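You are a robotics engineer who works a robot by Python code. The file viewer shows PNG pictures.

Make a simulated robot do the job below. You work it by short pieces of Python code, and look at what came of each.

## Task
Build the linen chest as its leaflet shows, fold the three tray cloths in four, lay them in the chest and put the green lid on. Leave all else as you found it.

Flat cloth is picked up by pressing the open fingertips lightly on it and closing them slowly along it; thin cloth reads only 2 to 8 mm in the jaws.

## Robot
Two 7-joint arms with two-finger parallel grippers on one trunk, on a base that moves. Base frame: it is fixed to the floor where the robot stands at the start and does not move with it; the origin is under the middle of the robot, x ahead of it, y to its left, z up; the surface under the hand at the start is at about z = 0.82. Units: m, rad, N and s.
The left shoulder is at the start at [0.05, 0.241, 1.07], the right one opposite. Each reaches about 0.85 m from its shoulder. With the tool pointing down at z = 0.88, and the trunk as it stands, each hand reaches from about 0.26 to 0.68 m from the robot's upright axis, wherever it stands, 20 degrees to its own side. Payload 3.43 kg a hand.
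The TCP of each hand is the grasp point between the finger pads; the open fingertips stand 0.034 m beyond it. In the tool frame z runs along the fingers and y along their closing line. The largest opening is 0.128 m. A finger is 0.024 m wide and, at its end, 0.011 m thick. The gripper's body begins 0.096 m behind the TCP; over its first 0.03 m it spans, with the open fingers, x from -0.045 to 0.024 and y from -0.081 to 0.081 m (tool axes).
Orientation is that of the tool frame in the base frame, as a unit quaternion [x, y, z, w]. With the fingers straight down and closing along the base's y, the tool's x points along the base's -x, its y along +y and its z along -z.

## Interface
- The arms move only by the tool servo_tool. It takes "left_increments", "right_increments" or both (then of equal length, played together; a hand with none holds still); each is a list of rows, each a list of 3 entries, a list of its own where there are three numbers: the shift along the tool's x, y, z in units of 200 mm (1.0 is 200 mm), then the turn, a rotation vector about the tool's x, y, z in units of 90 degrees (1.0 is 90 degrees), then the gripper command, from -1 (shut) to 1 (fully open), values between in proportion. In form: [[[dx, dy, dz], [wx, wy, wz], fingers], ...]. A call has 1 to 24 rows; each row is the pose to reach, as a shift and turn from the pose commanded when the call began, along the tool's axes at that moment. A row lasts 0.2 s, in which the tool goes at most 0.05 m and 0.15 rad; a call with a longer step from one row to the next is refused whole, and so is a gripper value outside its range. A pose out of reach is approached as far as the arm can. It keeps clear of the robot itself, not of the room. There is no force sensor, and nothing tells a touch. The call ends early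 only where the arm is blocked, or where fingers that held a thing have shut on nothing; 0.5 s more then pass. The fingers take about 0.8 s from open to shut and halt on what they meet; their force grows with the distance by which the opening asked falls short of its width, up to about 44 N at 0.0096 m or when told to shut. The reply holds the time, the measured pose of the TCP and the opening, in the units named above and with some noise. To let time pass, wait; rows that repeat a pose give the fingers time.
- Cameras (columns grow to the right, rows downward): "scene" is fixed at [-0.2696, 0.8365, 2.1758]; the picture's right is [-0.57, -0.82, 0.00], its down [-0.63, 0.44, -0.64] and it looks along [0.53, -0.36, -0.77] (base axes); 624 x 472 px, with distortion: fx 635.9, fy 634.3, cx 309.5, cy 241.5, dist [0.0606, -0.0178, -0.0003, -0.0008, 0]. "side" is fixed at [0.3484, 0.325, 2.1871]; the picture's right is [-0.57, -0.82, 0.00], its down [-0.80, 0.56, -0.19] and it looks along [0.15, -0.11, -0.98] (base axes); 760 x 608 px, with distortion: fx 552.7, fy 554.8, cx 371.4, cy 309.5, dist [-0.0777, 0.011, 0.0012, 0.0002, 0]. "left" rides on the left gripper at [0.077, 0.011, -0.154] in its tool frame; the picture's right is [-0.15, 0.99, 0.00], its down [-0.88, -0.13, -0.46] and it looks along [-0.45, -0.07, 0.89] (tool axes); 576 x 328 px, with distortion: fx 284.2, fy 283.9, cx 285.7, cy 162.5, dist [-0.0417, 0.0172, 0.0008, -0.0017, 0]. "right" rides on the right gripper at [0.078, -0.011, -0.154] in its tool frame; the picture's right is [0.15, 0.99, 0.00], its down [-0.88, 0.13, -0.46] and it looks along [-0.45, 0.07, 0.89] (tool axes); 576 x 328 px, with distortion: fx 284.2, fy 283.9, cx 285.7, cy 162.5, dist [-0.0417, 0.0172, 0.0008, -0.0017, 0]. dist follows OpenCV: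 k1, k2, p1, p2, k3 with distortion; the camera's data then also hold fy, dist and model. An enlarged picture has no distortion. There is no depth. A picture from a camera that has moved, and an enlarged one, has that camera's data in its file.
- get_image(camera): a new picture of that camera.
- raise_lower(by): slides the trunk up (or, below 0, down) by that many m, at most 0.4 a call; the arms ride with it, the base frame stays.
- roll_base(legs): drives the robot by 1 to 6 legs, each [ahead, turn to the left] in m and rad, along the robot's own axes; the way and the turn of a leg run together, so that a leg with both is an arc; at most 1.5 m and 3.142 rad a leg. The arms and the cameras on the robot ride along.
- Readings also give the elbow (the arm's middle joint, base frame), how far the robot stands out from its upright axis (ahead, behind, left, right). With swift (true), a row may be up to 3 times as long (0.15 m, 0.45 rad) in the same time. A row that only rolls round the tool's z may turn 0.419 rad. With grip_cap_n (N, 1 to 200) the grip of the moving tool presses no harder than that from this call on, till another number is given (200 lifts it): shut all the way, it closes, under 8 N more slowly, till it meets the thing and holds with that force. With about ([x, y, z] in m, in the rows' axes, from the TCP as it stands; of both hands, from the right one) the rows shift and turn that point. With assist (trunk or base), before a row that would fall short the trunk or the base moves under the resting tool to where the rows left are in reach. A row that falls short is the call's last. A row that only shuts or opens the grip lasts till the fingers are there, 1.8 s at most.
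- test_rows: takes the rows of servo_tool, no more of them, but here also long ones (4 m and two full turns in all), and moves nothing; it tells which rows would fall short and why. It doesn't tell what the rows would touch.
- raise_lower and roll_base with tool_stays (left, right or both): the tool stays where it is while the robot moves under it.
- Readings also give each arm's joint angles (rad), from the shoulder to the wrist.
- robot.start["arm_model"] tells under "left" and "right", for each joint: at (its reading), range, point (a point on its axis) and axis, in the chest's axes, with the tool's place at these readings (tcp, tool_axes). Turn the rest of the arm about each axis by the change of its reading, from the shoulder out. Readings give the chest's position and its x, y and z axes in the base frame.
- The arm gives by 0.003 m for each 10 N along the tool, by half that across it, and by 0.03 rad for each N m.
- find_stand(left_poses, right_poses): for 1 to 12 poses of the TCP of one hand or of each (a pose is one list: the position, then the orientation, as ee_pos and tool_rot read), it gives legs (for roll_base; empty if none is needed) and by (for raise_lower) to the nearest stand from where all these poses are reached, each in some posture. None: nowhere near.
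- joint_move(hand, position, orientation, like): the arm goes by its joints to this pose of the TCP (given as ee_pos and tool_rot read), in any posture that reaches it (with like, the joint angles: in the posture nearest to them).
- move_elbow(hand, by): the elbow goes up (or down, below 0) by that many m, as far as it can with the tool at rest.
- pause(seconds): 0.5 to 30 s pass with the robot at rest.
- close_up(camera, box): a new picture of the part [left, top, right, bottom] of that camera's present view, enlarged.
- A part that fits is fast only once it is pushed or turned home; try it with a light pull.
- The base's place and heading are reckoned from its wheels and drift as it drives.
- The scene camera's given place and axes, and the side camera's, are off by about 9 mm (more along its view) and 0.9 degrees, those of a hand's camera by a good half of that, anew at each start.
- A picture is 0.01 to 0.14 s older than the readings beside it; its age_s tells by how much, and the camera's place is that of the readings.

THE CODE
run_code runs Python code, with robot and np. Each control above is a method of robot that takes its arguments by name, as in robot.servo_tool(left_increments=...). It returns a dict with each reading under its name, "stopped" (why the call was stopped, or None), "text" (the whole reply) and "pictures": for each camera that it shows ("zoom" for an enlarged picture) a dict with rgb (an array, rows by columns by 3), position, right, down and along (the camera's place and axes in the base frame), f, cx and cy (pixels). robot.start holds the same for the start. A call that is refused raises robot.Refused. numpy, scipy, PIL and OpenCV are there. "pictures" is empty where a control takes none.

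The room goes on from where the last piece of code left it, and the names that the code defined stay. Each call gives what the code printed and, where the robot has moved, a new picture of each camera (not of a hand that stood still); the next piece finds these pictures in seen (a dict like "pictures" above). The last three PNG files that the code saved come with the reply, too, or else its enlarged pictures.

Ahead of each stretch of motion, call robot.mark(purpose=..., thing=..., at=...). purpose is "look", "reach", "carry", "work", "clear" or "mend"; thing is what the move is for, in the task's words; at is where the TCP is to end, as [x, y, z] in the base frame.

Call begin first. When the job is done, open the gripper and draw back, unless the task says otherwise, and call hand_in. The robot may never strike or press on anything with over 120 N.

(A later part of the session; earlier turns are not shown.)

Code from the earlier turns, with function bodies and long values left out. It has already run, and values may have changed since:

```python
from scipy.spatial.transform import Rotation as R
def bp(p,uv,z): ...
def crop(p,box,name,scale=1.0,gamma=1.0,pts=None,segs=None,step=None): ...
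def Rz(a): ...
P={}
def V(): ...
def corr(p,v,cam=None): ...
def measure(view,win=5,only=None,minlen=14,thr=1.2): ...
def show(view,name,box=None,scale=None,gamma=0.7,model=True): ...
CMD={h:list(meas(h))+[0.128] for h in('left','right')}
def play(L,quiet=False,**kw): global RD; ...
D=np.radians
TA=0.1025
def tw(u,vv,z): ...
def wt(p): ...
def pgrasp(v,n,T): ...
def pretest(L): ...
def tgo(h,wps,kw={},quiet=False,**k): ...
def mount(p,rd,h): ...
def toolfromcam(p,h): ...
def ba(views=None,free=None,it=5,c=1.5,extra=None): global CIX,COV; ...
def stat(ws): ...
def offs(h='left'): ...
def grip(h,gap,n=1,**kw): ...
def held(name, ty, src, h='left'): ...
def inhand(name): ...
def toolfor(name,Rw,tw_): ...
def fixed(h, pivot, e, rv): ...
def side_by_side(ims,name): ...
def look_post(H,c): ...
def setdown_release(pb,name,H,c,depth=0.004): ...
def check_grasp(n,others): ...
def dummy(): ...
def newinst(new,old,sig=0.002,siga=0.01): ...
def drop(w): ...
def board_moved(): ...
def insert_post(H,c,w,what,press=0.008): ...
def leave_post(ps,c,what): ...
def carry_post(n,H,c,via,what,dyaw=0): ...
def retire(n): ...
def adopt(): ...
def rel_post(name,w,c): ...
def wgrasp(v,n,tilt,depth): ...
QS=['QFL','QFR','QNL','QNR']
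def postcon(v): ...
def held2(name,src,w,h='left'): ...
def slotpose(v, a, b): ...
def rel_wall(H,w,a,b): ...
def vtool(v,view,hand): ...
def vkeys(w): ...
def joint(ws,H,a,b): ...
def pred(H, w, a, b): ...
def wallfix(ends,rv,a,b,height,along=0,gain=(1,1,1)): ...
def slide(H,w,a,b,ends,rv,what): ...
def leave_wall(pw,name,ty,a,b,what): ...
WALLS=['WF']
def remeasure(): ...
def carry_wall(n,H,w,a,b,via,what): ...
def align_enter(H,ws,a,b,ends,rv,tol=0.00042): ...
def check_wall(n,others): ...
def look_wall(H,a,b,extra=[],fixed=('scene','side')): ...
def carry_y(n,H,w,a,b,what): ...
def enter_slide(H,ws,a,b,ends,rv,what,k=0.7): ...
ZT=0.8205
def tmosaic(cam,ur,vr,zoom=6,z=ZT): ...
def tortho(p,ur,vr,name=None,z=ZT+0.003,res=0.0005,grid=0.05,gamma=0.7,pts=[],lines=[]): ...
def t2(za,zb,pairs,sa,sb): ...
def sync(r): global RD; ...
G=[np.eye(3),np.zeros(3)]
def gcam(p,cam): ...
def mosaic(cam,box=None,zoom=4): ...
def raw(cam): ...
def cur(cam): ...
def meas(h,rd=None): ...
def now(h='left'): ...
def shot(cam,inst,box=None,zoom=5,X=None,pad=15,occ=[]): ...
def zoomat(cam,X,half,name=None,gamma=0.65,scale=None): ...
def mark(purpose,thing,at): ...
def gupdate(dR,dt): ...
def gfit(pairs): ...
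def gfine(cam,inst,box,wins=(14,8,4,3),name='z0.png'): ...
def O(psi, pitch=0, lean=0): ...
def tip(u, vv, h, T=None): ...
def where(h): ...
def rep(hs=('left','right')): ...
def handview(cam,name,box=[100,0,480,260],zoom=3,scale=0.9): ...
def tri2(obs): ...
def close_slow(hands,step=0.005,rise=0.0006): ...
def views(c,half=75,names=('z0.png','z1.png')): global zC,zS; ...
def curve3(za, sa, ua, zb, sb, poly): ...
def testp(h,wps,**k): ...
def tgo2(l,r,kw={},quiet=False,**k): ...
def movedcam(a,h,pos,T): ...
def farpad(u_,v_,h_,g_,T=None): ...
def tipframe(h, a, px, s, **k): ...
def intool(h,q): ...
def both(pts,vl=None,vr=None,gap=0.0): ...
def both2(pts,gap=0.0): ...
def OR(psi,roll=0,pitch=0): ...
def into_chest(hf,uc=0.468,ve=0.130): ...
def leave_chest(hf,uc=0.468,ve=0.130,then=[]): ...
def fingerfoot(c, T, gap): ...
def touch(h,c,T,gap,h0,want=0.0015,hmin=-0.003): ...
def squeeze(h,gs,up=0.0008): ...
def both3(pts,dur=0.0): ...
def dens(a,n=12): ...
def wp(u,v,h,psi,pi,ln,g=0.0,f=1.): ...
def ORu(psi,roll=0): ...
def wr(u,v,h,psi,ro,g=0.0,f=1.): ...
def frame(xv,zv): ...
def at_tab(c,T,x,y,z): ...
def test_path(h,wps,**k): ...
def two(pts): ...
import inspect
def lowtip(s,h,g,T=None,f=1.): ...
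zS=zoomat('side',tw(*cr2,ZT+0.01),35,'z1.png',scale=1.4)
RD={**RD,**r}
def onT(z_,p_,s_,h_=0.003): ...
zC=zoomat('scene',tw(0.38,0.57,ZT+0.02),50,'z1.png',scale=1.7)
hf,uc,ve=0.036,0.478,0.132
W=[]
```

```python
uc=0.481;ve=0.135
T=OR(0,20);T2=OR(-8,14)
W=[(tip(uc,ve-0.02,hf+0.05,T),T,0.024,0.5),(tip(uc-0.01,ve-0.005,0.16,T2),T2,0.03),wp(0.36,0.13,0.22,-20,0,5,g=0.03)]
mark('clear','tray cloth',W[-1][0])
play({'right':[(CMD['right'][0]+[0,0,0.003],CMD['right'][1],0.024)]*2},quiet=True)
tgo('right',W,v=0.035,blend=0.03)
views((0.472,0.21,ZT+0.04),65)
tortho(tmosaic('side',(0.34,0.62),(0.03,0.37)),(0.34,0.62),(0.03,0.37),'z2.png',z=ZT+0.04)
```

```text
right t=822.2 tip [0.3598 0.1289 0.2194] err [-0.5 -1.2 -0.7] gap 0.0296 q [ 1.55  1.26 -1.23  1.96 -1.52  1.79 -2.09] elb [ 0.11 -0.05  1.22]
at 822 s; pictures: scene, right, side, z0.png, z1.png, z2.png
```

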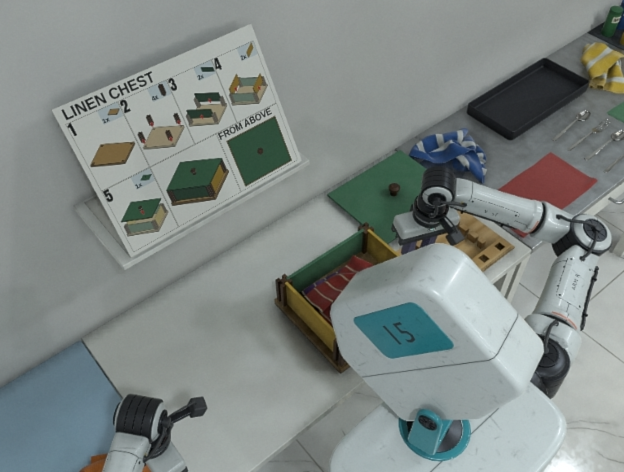

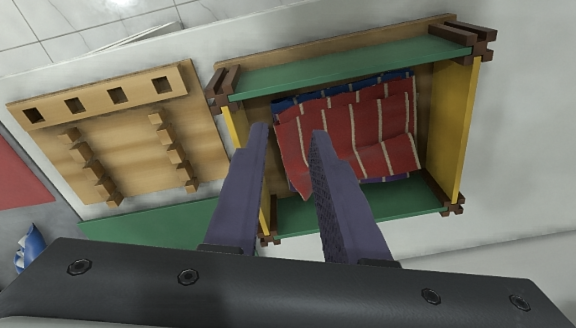

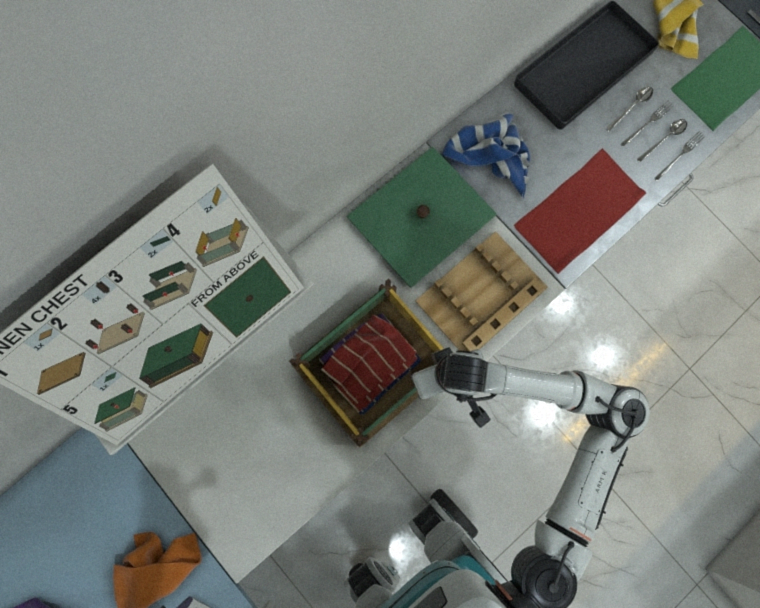

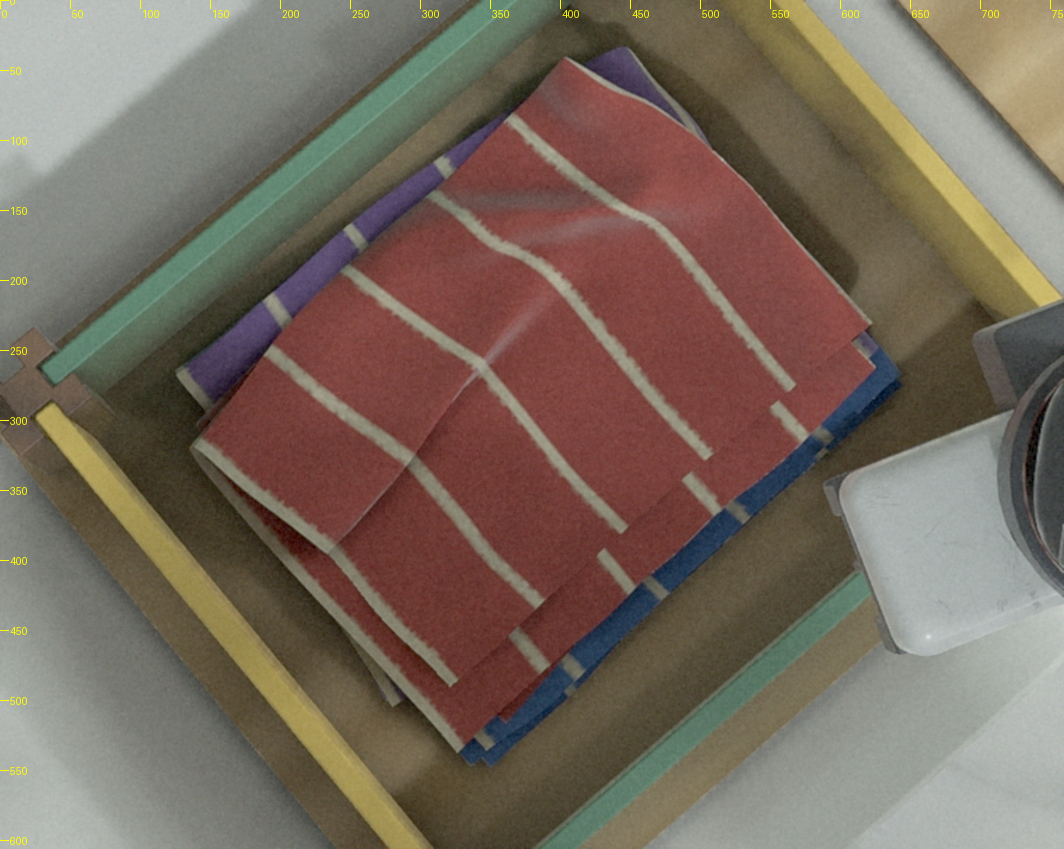

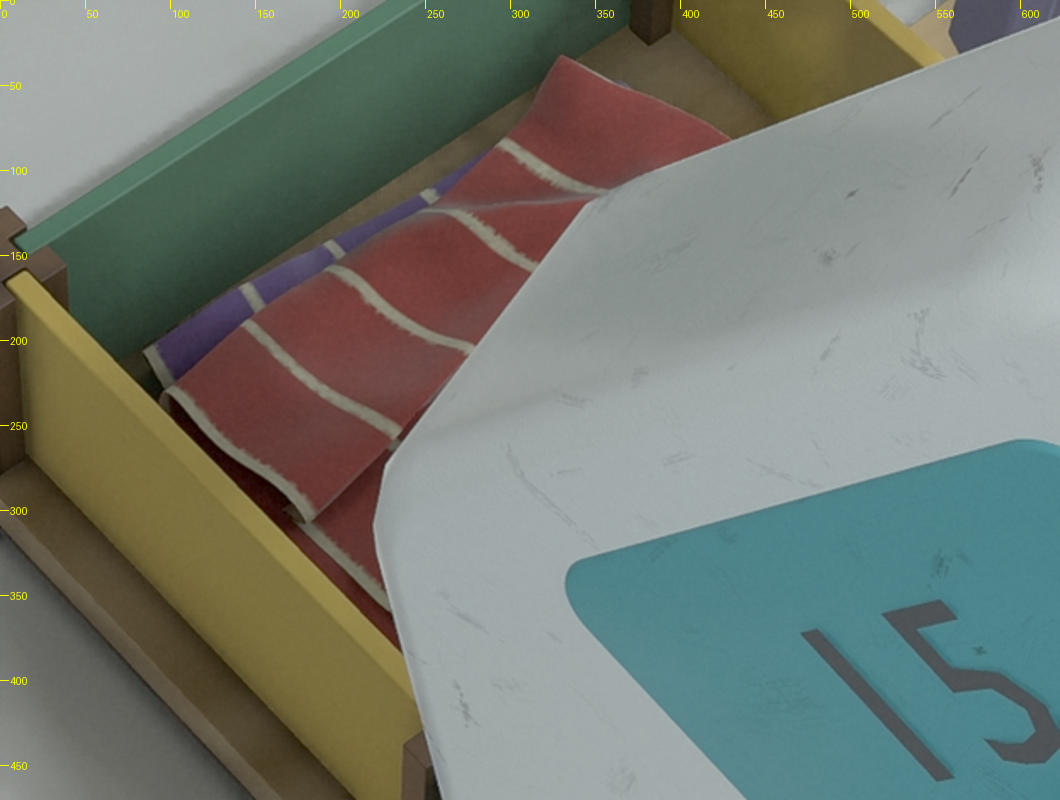

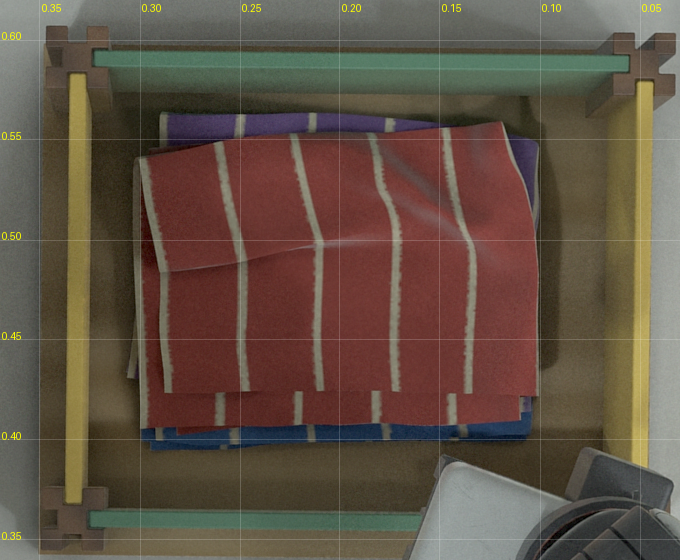

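```python
print('far fold corner',tri2([(zS,(566,58),1.4),(zC,(562,57),1.7)]))
print('pleat end',tri2([(zS,(330,552),1.4),(zC,(310,522),1.7)]))
print('far end corner',tri2([(zS,(197,440),1.4),(zC,(172,390),1.7)]))
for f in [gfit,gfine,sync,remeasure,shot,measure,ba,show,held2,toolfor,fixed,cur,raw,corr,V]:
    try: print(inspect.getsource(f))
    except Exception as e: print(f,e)
print({k:round(float(v_[0]) if hasattr(v_,'__len__') else float(v_),4) for k,v_ in P.items()})
print(G)
```

```text
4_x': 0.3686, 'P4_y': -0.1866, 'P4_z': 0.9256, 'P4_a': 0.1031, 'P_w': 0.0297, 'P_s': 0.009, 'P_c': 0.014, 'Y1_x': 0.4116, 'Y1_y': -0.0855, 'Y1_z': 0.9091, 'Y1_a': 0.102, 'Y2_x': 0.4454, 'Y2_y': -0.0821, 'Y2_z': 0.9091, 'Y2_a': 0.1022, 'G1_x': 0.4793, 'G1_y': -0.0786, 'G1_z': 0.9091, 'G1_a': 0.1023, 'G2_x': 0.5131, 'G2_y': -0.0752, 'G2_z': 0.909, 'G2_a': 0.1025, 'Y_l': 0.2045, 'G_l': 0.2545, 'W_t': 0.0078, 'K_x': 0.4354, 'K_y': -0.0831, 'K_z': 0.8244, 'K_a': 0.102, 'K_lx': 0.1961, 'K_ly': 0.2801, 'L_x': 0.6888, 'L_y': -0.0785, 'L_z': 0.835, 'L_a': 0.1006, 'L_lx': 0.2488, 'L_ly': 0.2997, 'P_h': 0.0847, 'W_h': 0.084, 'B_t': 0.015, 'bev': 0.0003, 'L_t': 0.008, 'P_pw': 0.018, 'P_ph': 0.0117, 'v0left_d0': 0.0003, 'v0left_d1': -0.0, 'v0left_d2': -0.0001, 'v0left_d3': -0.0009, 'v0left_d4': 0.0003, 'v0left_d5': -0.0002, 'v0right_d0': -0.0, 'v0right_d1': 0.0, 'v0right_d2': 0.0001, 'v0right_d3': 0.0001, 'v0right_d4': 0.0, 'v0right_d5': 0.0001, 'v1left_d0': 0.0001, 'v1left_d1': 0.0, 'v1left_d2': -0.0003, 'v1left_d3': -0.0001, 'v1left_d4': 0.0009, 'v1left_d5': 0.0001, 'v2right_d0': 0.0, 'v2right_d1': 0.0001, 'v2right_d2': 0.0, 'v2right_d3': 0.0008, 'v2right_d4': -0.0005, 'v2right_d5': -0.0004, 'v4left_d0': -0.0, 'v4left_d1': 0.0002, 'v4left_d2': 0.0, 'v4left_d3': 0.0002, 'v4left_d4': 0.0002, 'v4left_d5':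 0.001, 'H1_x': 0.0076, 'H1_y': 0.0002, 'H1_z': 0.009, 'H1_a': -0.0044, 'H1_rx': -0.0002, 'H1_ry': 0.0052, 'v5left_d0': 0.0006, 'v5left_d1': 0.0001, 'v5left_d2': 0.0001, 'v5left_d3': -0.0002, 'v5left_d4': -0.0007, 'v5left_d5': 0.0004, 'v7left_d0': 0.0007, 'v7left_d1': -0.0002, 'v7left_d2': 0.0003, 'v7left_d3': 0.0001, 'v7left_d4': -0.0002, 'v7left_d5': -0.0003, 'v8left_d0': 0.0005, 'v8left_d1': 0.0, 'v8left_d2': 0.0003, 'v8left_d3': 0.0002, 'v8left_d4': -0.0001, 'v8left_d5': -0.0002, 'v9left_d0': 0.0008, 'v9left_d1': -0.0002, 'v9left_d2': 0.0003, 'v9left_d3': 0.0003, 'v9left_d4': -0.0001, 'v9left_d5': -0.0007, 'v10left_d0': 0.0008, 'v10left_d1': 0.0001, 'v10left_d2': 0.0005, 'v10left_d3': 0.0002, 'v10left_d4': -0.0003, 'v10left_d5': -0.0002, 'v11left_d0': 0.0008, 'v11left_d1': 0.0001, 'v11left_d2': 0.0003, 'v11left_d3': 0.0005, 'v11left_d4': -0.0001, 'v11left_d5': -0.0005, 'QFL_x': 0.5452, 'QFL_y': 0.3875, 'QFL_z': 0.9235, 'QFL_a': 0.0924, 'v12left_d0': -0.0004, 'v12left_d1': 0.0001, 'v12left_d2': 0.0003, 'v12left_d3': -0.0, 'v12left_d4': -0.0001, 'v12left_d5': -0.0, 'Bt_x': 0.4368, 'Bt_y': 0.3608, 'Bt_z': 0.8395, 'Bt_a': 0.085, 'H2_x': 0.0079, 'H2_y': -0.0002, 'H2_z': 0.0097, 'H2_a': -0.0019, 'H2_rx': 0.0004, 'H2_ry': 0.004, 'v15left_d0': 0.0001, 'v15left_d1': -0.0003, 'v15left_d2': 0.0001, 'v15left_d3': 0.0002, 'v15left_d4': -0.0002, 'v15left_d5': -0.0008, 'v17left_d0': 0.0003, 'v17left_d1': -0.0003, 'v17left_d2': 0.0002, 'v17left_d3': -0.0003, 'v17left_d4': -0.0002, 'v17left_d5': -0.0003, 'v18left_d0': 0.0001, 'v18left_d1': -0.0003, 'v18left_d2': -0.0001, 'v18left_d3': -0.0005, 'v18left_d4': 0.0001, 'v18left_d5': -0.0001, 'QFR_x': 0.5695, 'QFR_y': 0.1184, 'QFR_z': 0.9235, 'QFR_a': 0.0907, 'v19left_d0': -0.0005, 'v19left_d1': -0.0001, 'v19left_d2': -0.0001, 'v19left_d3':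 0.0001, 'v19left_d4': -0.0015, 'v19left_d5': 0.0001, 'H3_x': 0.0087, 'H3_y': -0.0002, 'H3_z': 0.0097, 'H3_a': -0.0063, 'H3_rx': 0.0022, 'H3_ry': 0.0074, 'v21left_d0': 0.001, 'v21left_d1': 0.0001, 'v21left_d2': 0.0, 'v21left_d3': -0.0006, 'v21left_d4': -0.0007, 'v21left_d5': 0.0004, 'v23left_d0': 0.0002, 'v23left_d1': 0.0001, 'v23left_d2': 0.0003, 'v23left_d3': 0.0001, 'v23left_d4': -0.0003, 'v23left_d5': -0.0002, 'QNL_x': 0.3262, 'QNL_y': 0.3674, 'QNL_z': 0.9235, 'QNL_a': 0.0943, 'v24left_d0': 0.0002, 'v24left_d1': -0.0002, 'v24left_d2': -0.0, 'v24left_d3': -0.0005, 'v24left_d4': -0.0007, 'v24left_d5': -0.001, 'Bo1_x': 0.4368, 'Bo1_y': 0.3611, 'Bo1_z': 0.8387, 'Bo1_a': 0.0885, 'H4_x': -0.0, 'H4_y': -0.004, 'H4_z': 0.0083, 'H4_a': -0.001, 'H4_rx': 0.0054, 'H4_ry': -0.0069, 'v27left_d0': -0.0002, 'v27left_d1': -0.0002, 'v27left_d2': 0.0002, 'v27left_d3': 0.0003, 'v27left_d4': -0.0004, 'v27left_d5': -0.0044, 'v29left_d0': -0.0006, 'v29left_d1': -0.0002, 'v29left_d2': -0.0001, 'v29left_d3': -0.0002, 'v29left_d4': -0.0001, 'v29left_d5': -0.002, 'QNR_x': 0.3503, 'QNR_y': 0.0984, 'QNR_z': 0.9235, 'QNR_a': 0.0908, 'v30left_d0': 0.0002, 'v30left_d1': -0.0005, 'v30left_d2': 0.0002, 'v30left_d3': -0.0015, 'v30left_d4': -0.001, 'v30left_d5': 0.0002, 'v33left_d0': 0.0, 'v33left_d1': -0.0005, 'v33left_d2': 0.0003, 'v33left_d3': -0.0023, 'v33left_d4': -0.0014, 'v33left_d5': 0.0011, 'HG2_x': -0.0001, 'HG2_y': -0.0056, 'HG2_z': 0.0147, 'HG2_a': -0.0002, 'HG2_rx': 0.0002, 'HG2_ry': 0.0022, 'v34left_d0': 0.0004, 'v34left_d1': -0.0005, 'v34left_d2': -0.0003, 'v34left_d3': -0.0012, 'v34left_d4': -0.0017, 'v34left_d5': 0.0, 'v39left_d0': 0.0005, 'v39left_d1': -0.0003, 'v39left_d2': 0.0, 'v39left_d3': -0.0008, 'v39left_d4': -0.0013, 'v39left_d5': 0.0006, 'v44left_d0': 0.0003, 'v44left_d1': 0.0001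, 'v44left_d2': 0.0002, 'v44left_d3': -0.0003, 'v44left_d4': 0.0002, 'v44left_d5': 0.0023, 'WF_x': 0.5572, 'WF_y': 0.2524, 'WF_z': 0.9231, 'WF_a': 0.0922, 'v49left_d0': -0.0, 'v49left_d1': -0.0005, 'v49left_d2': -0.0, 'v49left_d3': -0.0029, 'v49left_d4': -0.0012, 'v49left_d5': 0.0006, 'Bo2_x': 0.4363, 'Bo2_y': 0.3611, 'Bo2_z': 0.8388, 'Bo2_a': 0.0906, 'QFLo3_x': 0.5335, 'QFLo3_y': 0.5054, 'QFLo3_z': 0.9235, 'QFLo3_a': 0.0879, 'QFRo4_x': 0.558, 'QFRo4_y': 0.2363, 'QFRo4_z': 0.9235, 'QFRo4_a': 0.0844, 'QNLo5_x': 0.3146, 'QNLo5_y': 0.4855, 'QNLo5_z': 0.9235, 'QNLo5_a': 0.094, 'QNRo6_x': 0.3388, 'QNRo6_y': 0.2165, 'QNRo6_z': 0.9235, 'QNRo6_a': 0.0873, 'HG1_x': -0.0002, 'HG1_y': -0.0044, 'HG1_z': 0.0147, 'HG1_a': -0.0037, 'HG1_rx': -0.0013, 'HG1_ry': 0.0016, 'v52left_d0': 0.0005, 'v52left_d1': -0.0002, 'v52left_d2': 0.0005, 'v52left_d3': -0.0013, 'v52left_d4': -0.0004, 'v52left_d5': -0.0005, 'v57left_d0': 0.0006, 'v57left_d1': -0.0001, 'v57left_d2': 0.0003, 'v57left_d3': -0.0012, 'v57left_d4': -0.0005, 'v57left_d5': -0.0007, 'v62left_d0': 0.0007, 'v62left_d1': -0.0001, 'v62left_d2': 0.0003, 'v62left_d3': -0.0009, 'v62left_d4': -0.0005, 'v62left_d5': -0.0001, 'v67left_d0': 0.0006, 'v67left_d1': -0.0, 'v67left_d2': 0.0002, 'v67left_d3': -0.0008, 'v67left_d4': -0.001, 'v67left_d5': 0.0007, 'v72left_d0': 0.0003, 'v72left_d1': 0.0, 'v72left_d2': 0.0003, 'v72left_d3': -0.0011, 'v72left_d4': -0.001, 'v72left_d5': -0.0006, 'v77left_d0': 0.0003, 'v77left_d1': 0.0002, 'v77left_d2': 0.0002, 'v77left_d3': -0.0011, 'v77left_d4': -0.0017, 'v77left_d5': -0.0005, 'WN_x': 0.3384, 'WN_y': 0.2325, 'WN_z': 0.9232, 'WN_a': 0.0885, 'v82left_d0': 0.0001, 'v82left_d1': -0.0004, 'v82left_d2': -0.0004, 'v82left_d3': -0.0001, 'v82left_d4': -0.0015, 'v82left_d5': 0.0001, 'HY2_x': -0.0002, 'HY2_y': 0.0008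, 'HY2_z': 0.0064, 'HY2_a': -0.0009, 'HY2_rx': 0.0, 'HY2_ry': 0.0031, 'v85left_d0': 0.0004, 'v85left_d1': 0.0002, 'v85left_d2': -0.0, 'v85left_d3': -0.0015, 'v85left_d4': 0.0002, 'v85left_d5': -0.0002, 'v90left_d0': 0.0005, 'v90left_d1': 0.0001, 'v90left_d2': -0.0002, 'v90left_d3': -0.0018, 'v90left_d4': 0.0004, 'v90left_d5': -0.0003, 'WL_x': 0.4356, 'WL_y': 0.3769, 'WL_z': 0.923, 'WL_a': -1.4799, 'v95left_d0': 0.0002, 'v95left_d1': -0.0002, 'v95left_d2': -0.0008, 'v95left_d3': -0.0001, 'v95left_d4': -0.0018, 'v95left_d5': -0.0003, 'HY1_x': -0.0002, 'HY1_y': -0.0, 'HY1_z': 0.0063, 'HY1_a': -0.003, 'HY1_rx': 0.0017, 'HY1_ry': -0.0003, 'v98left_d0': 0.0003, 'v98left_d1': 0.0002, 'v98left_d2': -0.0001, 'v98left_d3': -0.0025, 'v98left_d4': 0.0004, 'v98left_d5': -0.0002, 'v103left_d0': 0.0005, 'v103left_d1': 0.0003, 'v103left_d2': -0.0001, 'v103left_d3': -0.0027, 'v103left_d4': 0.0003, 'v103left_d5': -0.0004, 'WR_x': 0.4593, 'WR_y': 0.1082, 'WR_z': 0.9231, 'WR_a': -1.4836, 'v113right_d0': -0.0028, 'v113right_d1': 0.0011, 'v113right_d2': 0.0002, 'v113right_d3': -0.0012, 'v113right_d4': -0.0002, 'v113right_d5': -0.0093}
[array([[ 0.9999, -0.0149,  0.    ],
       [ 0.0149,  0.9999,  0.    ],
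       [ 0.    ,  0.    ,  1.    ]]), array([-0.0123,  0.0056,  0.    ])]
at 822 s; pictures: none, as the robot has not moved
```

```python
print('far fold corner',tri2([(zS,(566,58),1.4),(zC,(562,57),1.7)]))
print('pleat end',tri2([(zS,(330,552),1.4),(zC,(310,522),1.7)]))
print('far end corner',tri2([(zS,(197,440),1.4),(zC,(172,390),1.7)]))
```

```text
far fold corner (array([0.5567, 0.1216, 0.0579]), [0.0001, 0.0001])
pleat end (array([0.4841, 0.2892, 0.0357]), [0.0001, 0.0001])
far end corner (array([0.5396, 0.2983, 0.053 ]), [0.0006, 0.0006])
at 822 s; pictures: none, as the robot has not moved
```

```python
z=robot.close_up(camera='scene',box=[108,150,238,248])['pictures']['zoom'];crop(z,[0,0,z['rgb'].shape[1],z['rgb'].shape[0]],'z0.png',1.8,0.7)
v=V();Lc=np.array([v['L_x'],v['L_y'],v['L_z']])
zC=zoomat('scene',Lc+[0,0,0.02],20,'z1.png',scale=1.5)
zS=zoomat('side',Lc+[0,0,0.02],20,'z2.png',scale=1.2)
print(RD['robot x, y, heading'],RD['chest position'],RD['stands out'])
```

```text
[-0.0895, 0.4693, 0.098] [-0.0907, 0.4699, 1.215] [0.45, 0.28, 0.6, 0.6]
at 822 s; pictures: z0.png, z1.png, z2.png
```

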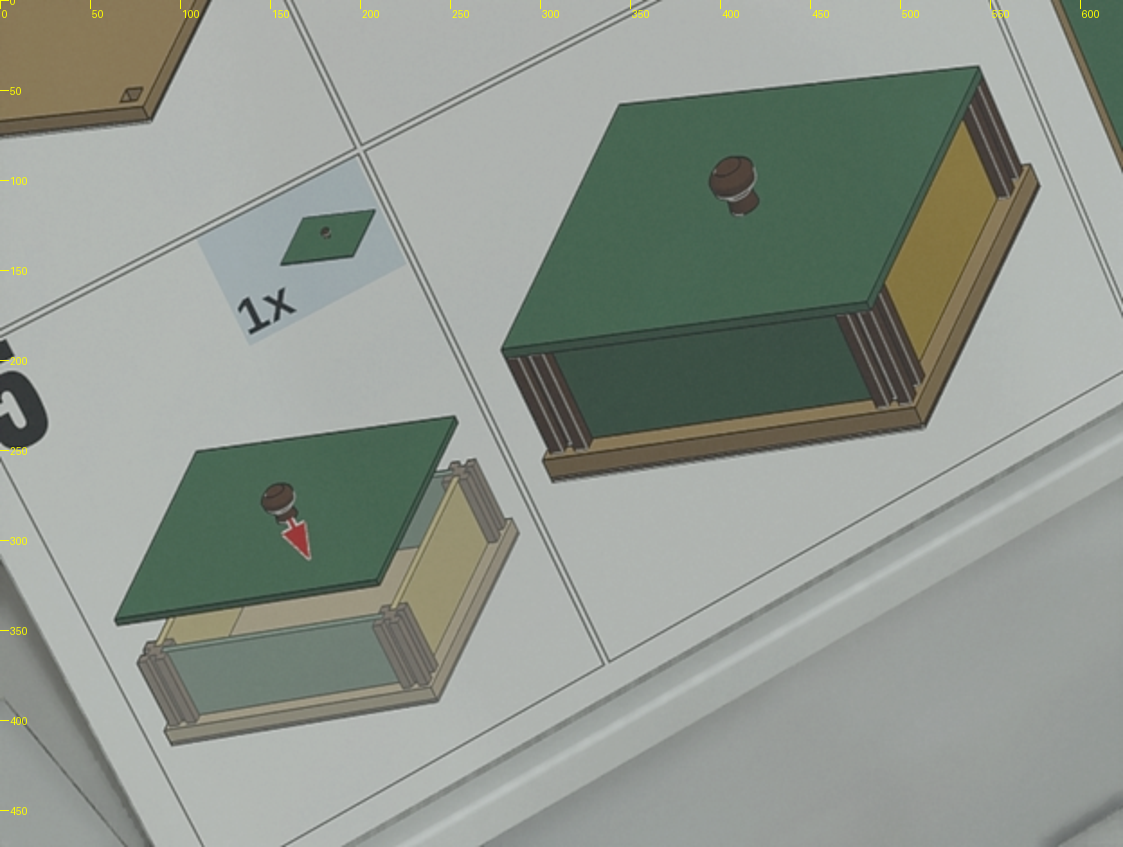

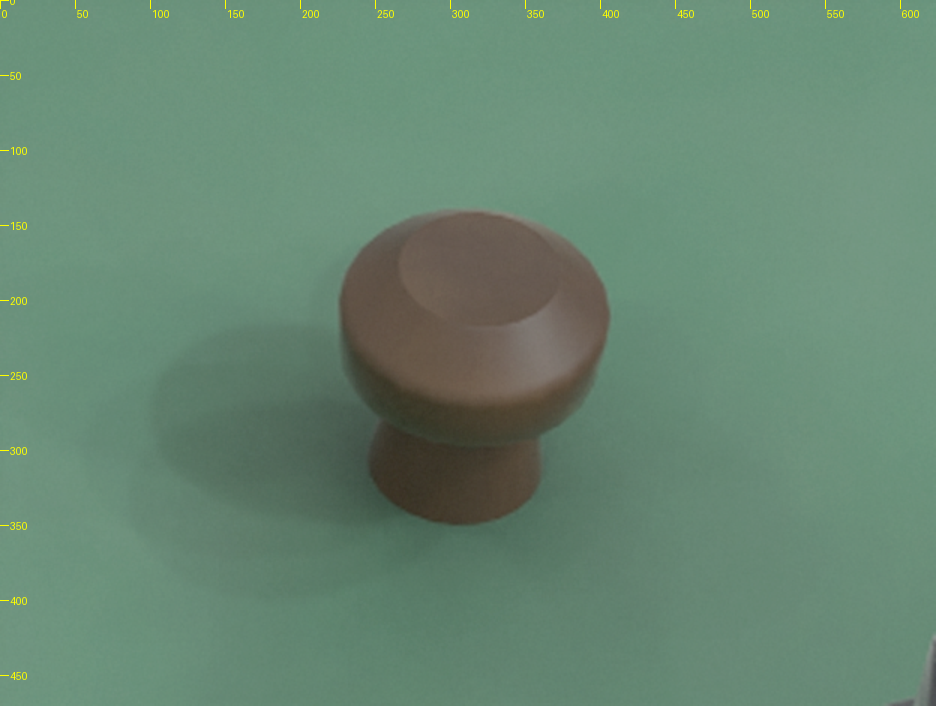

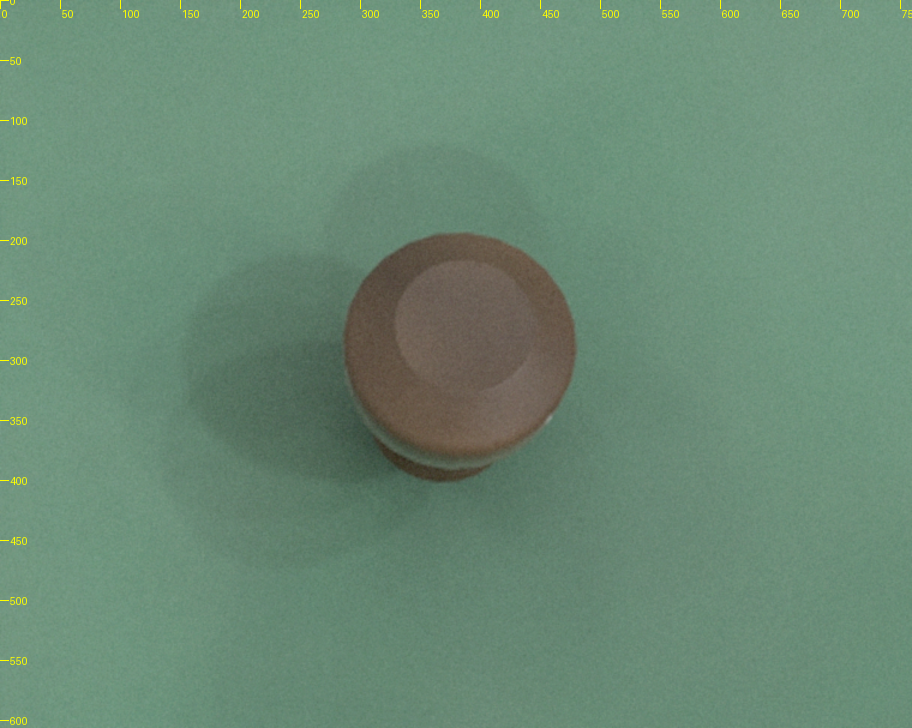

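```python
qt,e=tri2([(zC,(480,268),1.5),(zS,(466,325),1.2)]);print('top centre',qt,e)
qr,e=tri2([(zC,(474,305),1.5),(zS,(460,343),1.2)]);print('rim centre',qr,e)
def onZ(z_,p_,s_,zz): return wt(bp(z_,(np.array([p_])+.5)/s_-.5,zz)[0])
print('rim dia',np.linalg.norm(onZ(zS,(344,343),1.2,ZT+qr[2])-onZ(zS,(577,343),1.2,ZT+qr[2])),np.linalg.norm(onZ(zC,(339,305),1.5,ZT+qr[2])-onZ(zC,(610,312),1.5,ZT+qr[2])))
print('foot',onZ(zC,(455,465),1.5,0.835),np.linalg.norm(onZ(zC,(368,462),1.5,0.835)-onZ(zC,(542,472),1.5,0.835)))
print('lid centre',wt(Lc),'chest',wt(np.array([v['B_x'],v['B_y'],v['B_z']])),v['B_a'],np.mean([wt(np.array([v[q_+'_x'],v[q_+'_y'],v[q_+'_z']])) for q_ in QS],0))
def toodo(p_,T_): return (G[0].T@(p_-G[1])).tolist()+R.from_matrix(G[0].T@T_).as_quat().tolist()
for ps in (0,-90):
    poses=[toodo(tip(0.677,-0.149,h_,O(ps)),O(ps)) for h_ in (0.025,0.16)]+[toodo(tip(0.472,0.196,h_,O(ps)),O(ps)) for h_ in (0.11,0.17)]
    r=robot.find_stand(right_poses=poses);print(ps,r['text'])
```

```text
top centre [ 0.6773 -0.1491  0.0488] [0.0001, 0.0001]
rim centre [ 0.6772 -0.1486  0.0427] [0.0, 0.0]
rim dia 0.033460205772192136 0.033450138971421454
foot [ 0.677  -0.1487  0.835 ] 0.021716345913676265
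lid centre [ 0.6772 -0.1485  0.835 ] chest [0.4705 0.196  0.8388] 0.09094646420398268 [0.4703 0.1958 0.9235]
0 legs: [[0.0, -0.927], [0.375, 0.0], [0.0, 0.927]]
by: 0.0
-90 legs: [[0.0, -0.785], [0.3182, 0.0], [0.0, 0.785]]
by: 0.0
at 822 s; pictures: scene, side
```

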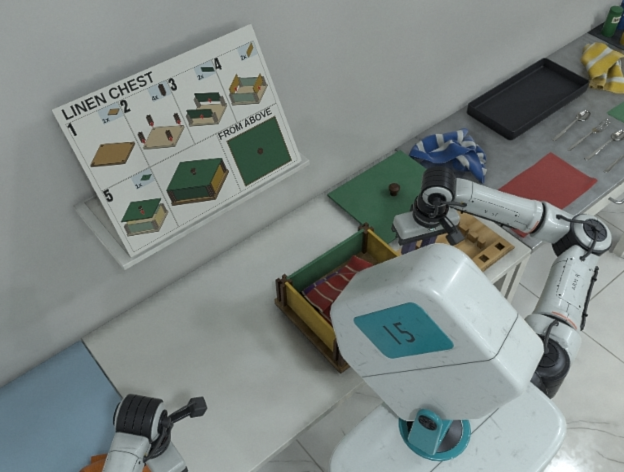

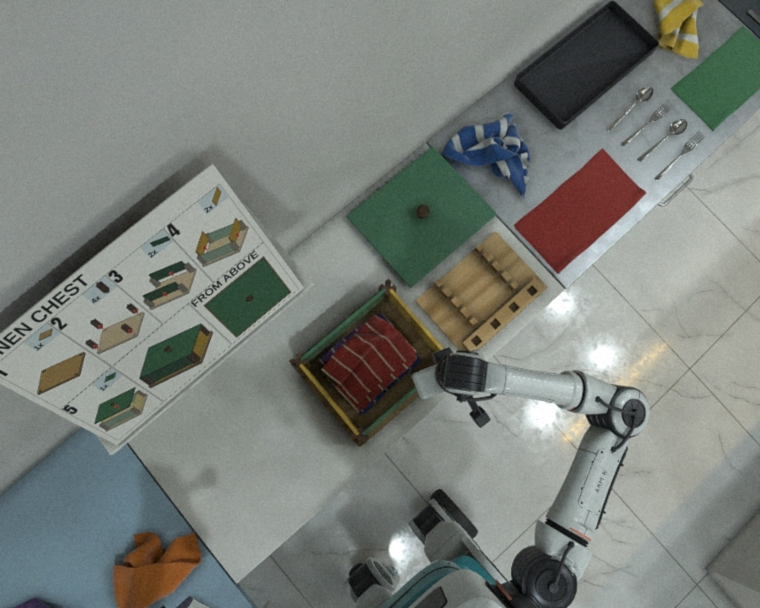

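```python
print(robot.start['stands out'],robot.start['chest position'],robot.start.get('robot x, y, heading'))
print([k for k in robot.start.keys()])
x_,y_,h_=RD['robot x, y, heading'];pb=G[0]@np.array([x_,y_,0])+G[1];print('base',wt(pb),np.degrees(h_+np.arctan2(G[0][1,0],G[0][0,0])-TA))
sv=tmosaic('side',(-0.45,0.45),(-0.4,0.9))
z=cur('side');crop(z,[250,400,760,608],'z0.png',2.4,0.7)
z=cur('scene');crop(z,[280,230,624,472],'z1.png',3,0.7)
```

```text
[0.48, 0.28, 0.41, 0.49] [0.0, 0.0, 1.0695] [-0.0023, -0.0004, -0.001]
['stopped', 'text', 't', 'left_ee_pos', 'left_tool_rot', 'left_finger_gap', 'left_joint angles', 'left_elbow', 'right_ee_pos', 'right_tool_rot', 'right_finger_gap', 'right_joint angles', 'right_elbow', 'trunk travel left (down, up)', 'robot x, y, heading', 'stands out', 'chest position', 'chest axes', 'pictures', 'arm_model']
base [-0.0597  0.4822  0.    ] 0.5948644269551845
at 822 s; pictures: z0.png, z1.png
```

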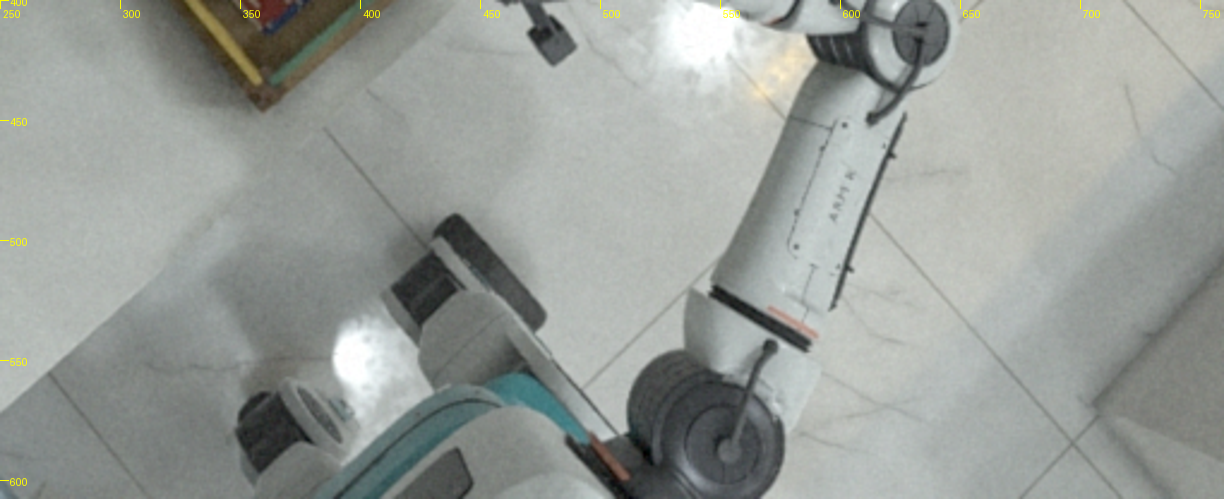

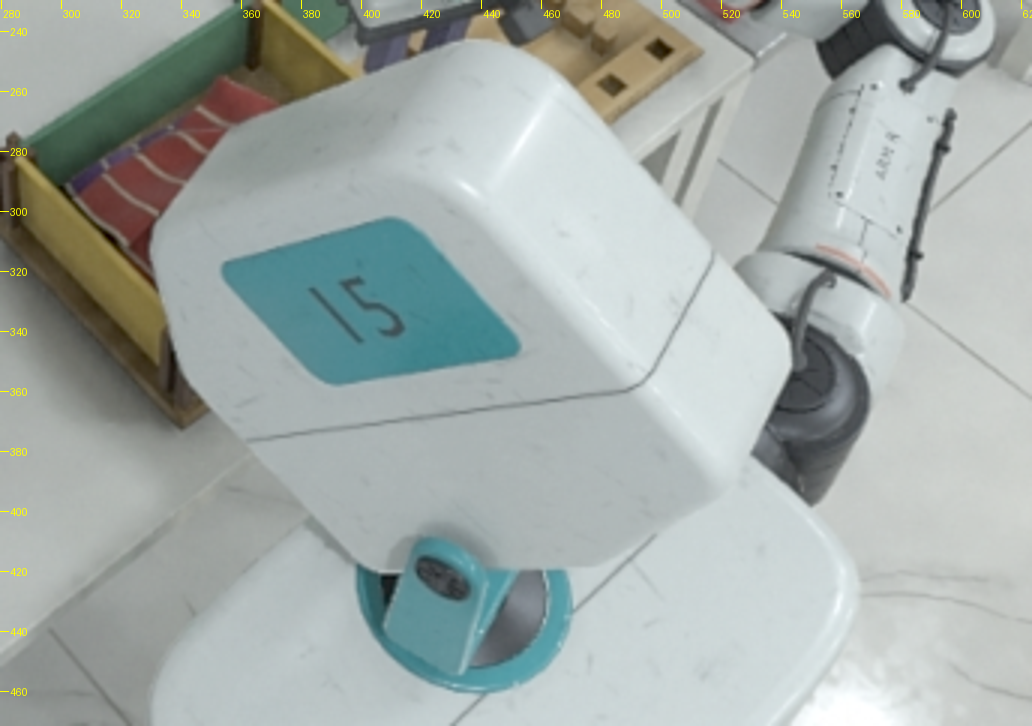

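```python
z=cur('side')
for nm,p_,zz in [('wheel front',(438,490),0.09),('wheel rear',(476,533),0.09),('R ankle inner',(411,523),0.12),('L ankle',(348,580),0.12),('L ankle in',(378,560),0.12),('box floor',(707,567),0.0),('box floor2',(760,512),0.0),('box3',(730,608),0.0)]:
    print(nm,wt(bp(z,np.array([p_],float),zz)[0]).round(3))
print(RD['trunk travel left (down, up)'])
h=[k for k in globals() if not k.startswith('_')];print(len(h))
```

```text
wheel front [0.016 0.27  0.09 ]
wheel rear [-0.189  0.268  0.09 ]
R ankle inner [-0.001  0.42   0.12 ]
L ankle [-0.     0.716  0.12 ]
L ankle in [-0.019  0.592  0.12 ]
box floor [-0.914 -0.315  0.   ]
box floor2 [-0.92  -0.625  0.   ]
box3 [-1.085 -0.276  0.   ]
[-0.386, 0.015]
454
at 822 s; pictures: none, as the robot has not moved
```

```python
T_=O(90,0,-15);tc_=tip(0.244,0.7524,0.32,T_);pc_=tc_+T_@np.array([0.077,0.011,-0.154])
d_=T_@(np.array([-0.15,0.99,0])*(520-285.7)/284*1.04+np.array([-0.88,-0.13,-0.46])*(40-162.5)/284*1.04+np.array([-0.45,-0.07,0.89]));print('counter end',wt(pc_+d_*(ZT-pc_[2])/d_[2]))
legs=[[-0.24,0.0],[0.17*D(62.6),-D(62.6)],[0.22,0.0],[0.10*D(74),D(74)]]
u_,v_,a_=-0.0597,0.4822,D(0.6);tr=[]
for L_,A_ in legs:
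    for i in range(40):
        a_+=A_/80;u_+=L_/40*np.cos(a_);v_+=L_/40*np.sin(a_);a_+=A_/80
        Rr=Rz(a_)[:2,:2];tr.append([u_,v_,a_,*(np.array([u_,v_])+Rr@[-0.28,0.21]),*(np.array([u_,v_])+Rr@[0.15,0.54])])
tr=np.array(tr);i=tr[:,4].argmax();print('end',tr[-1,:3],'knee max',tr[i,3:5],'elbow max u',tr[:,5].max())
```

```text
counter end [-0.3726  0.7856  0.8205]
end [0.0646 0.1444 0.2094] knee max [-0.2932  0.7817] elbow max u 0.5026953533770453
at 822 s; pictures: none, as the robot has not moved
```

```python
legs=[[-0.33,D(24)],[0.2*D(88),-D(88)],[0.14,0.0],[0.10*D(75.4),D(75.4)]]
u_,v_,a_=-0.0597,0.4822,D(0.6);tr=[]
for L_,A_ in legs:
    for i in range(40):
        a_+=A_/80;u_+=L_/40*np.cos(a_);v_+=L_/40*np.sin(a_);a_+=A_/80
        Rr=Rz(a_)[:2,:2];tr.append([u_,v_,a_,*(np.array([u_,v_])+Rr@[-0.28,0.22]),*(np.array([u_,v_])+Rr@[0.15,0.54]),*(np.array([u_,v_])+Rr@[0.16,0.24])])
tr=np.array(tr);i=tr[:,4].argmax();print('end',tr[-1,:3],'rear max',tr[i,3:5],'elbow max u',tr[:,5].max(),'front-left',tr[:,7].max(),tr[:,8].max())
assert tr[i,4]<0.745 and tr[:,5].max()<0.52
mark('reach','green lid',tip(0.6772,-0.1487,0.022,O(0)))
r=robot.roll_base(legs=[[float(a),float(b)] for a,b in legs]);sync(r)
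x_,y_,h_=RD['robot x, y, heading'];pb=G[0]@np.array([x_,y_,0])+G[1];print('base',wt(pb),np.degrees(h_+np.arctan2(G[0][1,0],G[0][0,0])-TA))
```

```text
end [0.0556 0.1402 0.2094] rear max [-0.3057  0.7336] elbow max u 0.4953918468735926 front-left 0.2473987870419821 0.7346185343448042
None [0.047, 0.1434, 0.272] [0.0471, 0.1403, 1.2151] [0.45, 0.28, 0.6, 0.6]
left t=832.4 tip [0.3657 0.522  0.1998] err [0. 0. 0.] gap 0.0399 q [ 2.03  1.26 -1.82  2.14 -1.42  1.6  -0.71] elb [0.1  0.69 1.26]
right t=832.4 tip [ 0.5245 -0.1305  0.2187] err [0. 0. 0.] gap 0.0296 q [ 1.54  1.26 -1.23  1.96 -1.52  1.79 -2.09] elb [ 0.31 -0.35  1.22]
base [0.0477 0.1456 0.    ] 10.56433006223151
at 832 s; pictures: scene, right, left, side
```

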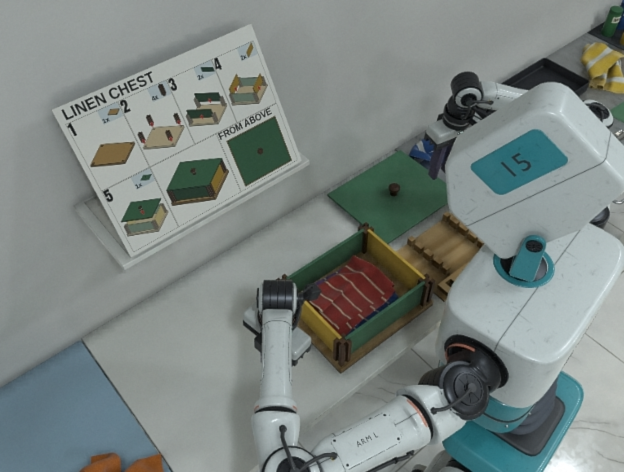

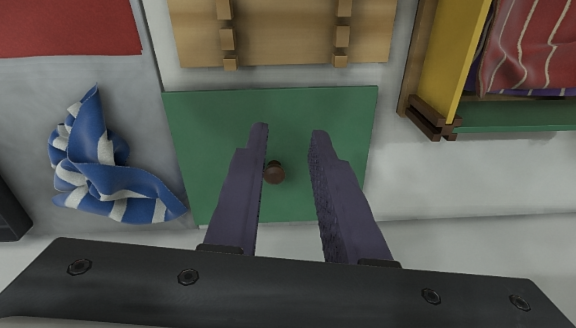

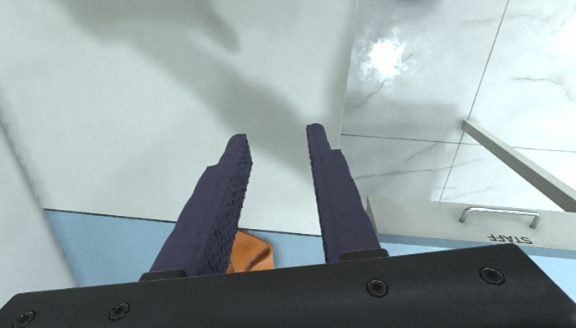

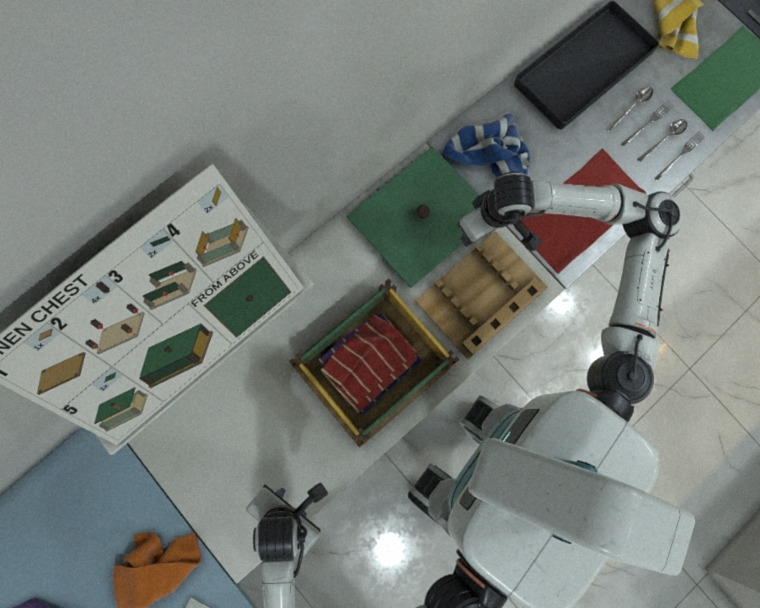

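```python
v=V();z=cur('right')
Lm=lambda sx,sy:np.array([v['L_x'],v['L_y'],v['L_z']])+Rz(v['L_a'])@np.array([sx*v['L_lx']/2,sy*v['L_ly']/2,0])
pairs=[(bp(z,np.array([[162,93.]]),v['L_z'])[0],Lm(-1,-1)),(bp(z,np.array([[377.5,86.]]),v['L_z'])[0],Lm(-1,1))]
print([(wt(a_).round(4),wt(b_).round(4)) for a_,b_ in pairs])
gfit(pairs)
w=gfine('right',['B']+QS+WALLS+['K','L'],[140,0,576,235],wins=(14,8,4,3),name='z0.png')
a_,b_=remeasure()
zS=zoomat('side',tw(0.76,-0.30,ZT+0.02),35,'z1.png',scale=1.2)
rep()
```

```text
[(array([ 0.5518, -0.2933,  0.835 ]), array([ 0.5525, -0.2981,  0.835 ])), (array([0.554, 0.002, 0.835]), array([0.553 , 0.0016, 0.835 ]))]
gfit 0.005629319954935112 [-0.0003 -0.0058  0.    ] [[-0.2, 2.2], [0.2, -2.2]]
[('v114right', 47, 0.31)]
[0.0001 0.0008 0.0004] [-0.0024  0.0023  0.0023]
[('v115side', 134, 0.49), ('v116scene', 121, 0.31)]
{'B': [0.01, -0.25, 0.43], 'QFL': [-0.12, -0.2, 2.52], 'QFR': [-0.01, -0.16, 1.46], 'QNL': [0.02, -0.32, -1.25], 'QNR': [0.09, -0.32, -0.8], 'WF': [-0.01, -0.07, 0.93, -0.08], 'WN': [0.03, -0.25, 0.35, 0.06], 'WL': [-0.13, -0.27, 0.56, 0.24], 'WR': [0.07, -0.26, 0.67, 0.01]}
left t=832.4 tip [0.3605 0.5188 0.1998] err [ 0. -0.  0.] gap 0.0399 q [ 2.03  1.26 -1.82  2.14 -1.42  1.6  -0.71] elb [0.09 0.69 1.26]
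right t=832.4 tip [ 0.5244 -0.1325  0.2187] err [0. 0. 0.] gap 0.0296 q [ 1.54  1.26 -1.23  1.96 -1.52  1.79 -2.09] elb [ 0.31 -0.35  1.22]
at 832 s; pictures: z0.png, z1.png
```

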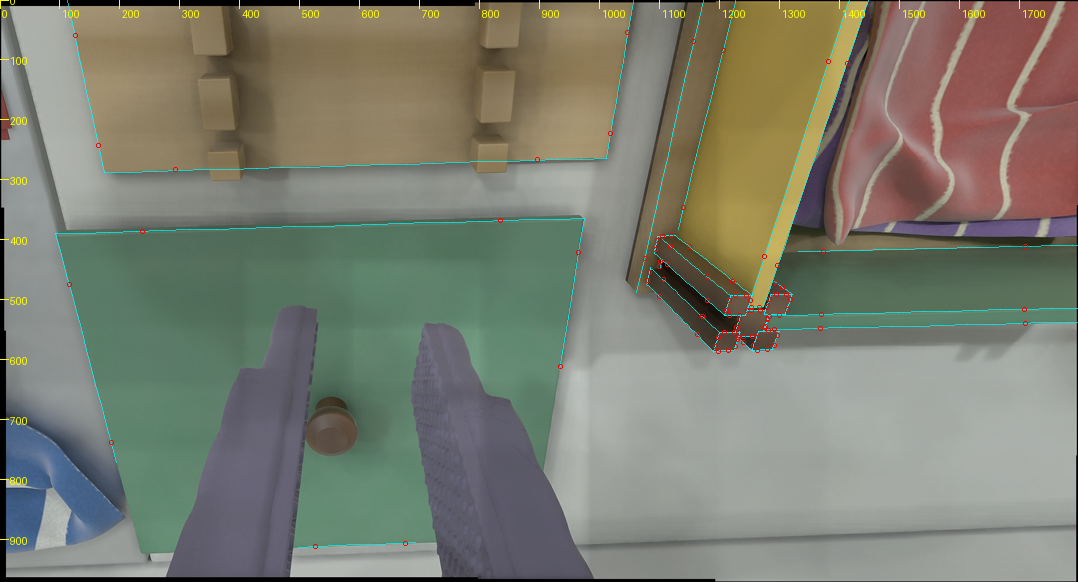

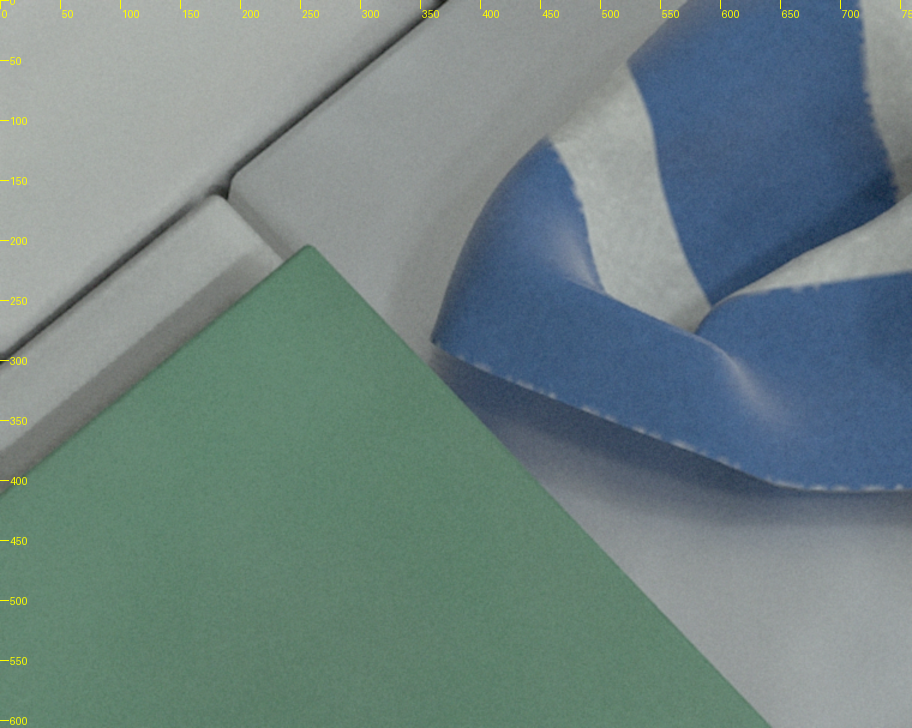

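```python
kc=np.array([0.6772,-0.1486]);Tk=O(0)
W=[wp(0.66,-0.147,0.12,-2,0,1,g=0.052),wp(*kc,0.062,0,0,0,g=0.052,f=0.7)]
mark('reach','green lid',tip(*kc,0.019,Tk))
x=test_path('right',W+[wp(*kc,0.019,0,0,0),wp(*kc,0.14,0,0,0),wp(0.52,0.0,0.15,0,0,0),wp(0.47,0.196,0.15,0,0,0),wp(0.47,0.196,0.11,0,0,0)],v=0.04)
tgo('right',W,v=0.035)
zR=zoomat('right',tw(*kc,ZT+0.04),90,'z0.png',scale=1.8)
```

```text
24 every row is in reach
right t=834.6 tip [ 0.6772 -0.1482  0.0617] err [ 0.1  0.6 -0.3] gap 0.0524 q [ 1.34  0.82 -1.36  1.09 -1.73  1.53 -2.7 ] elb [ 0.4  -0.26  1.17]
at 835 s; pictures: scene, right, side, z0.png
```

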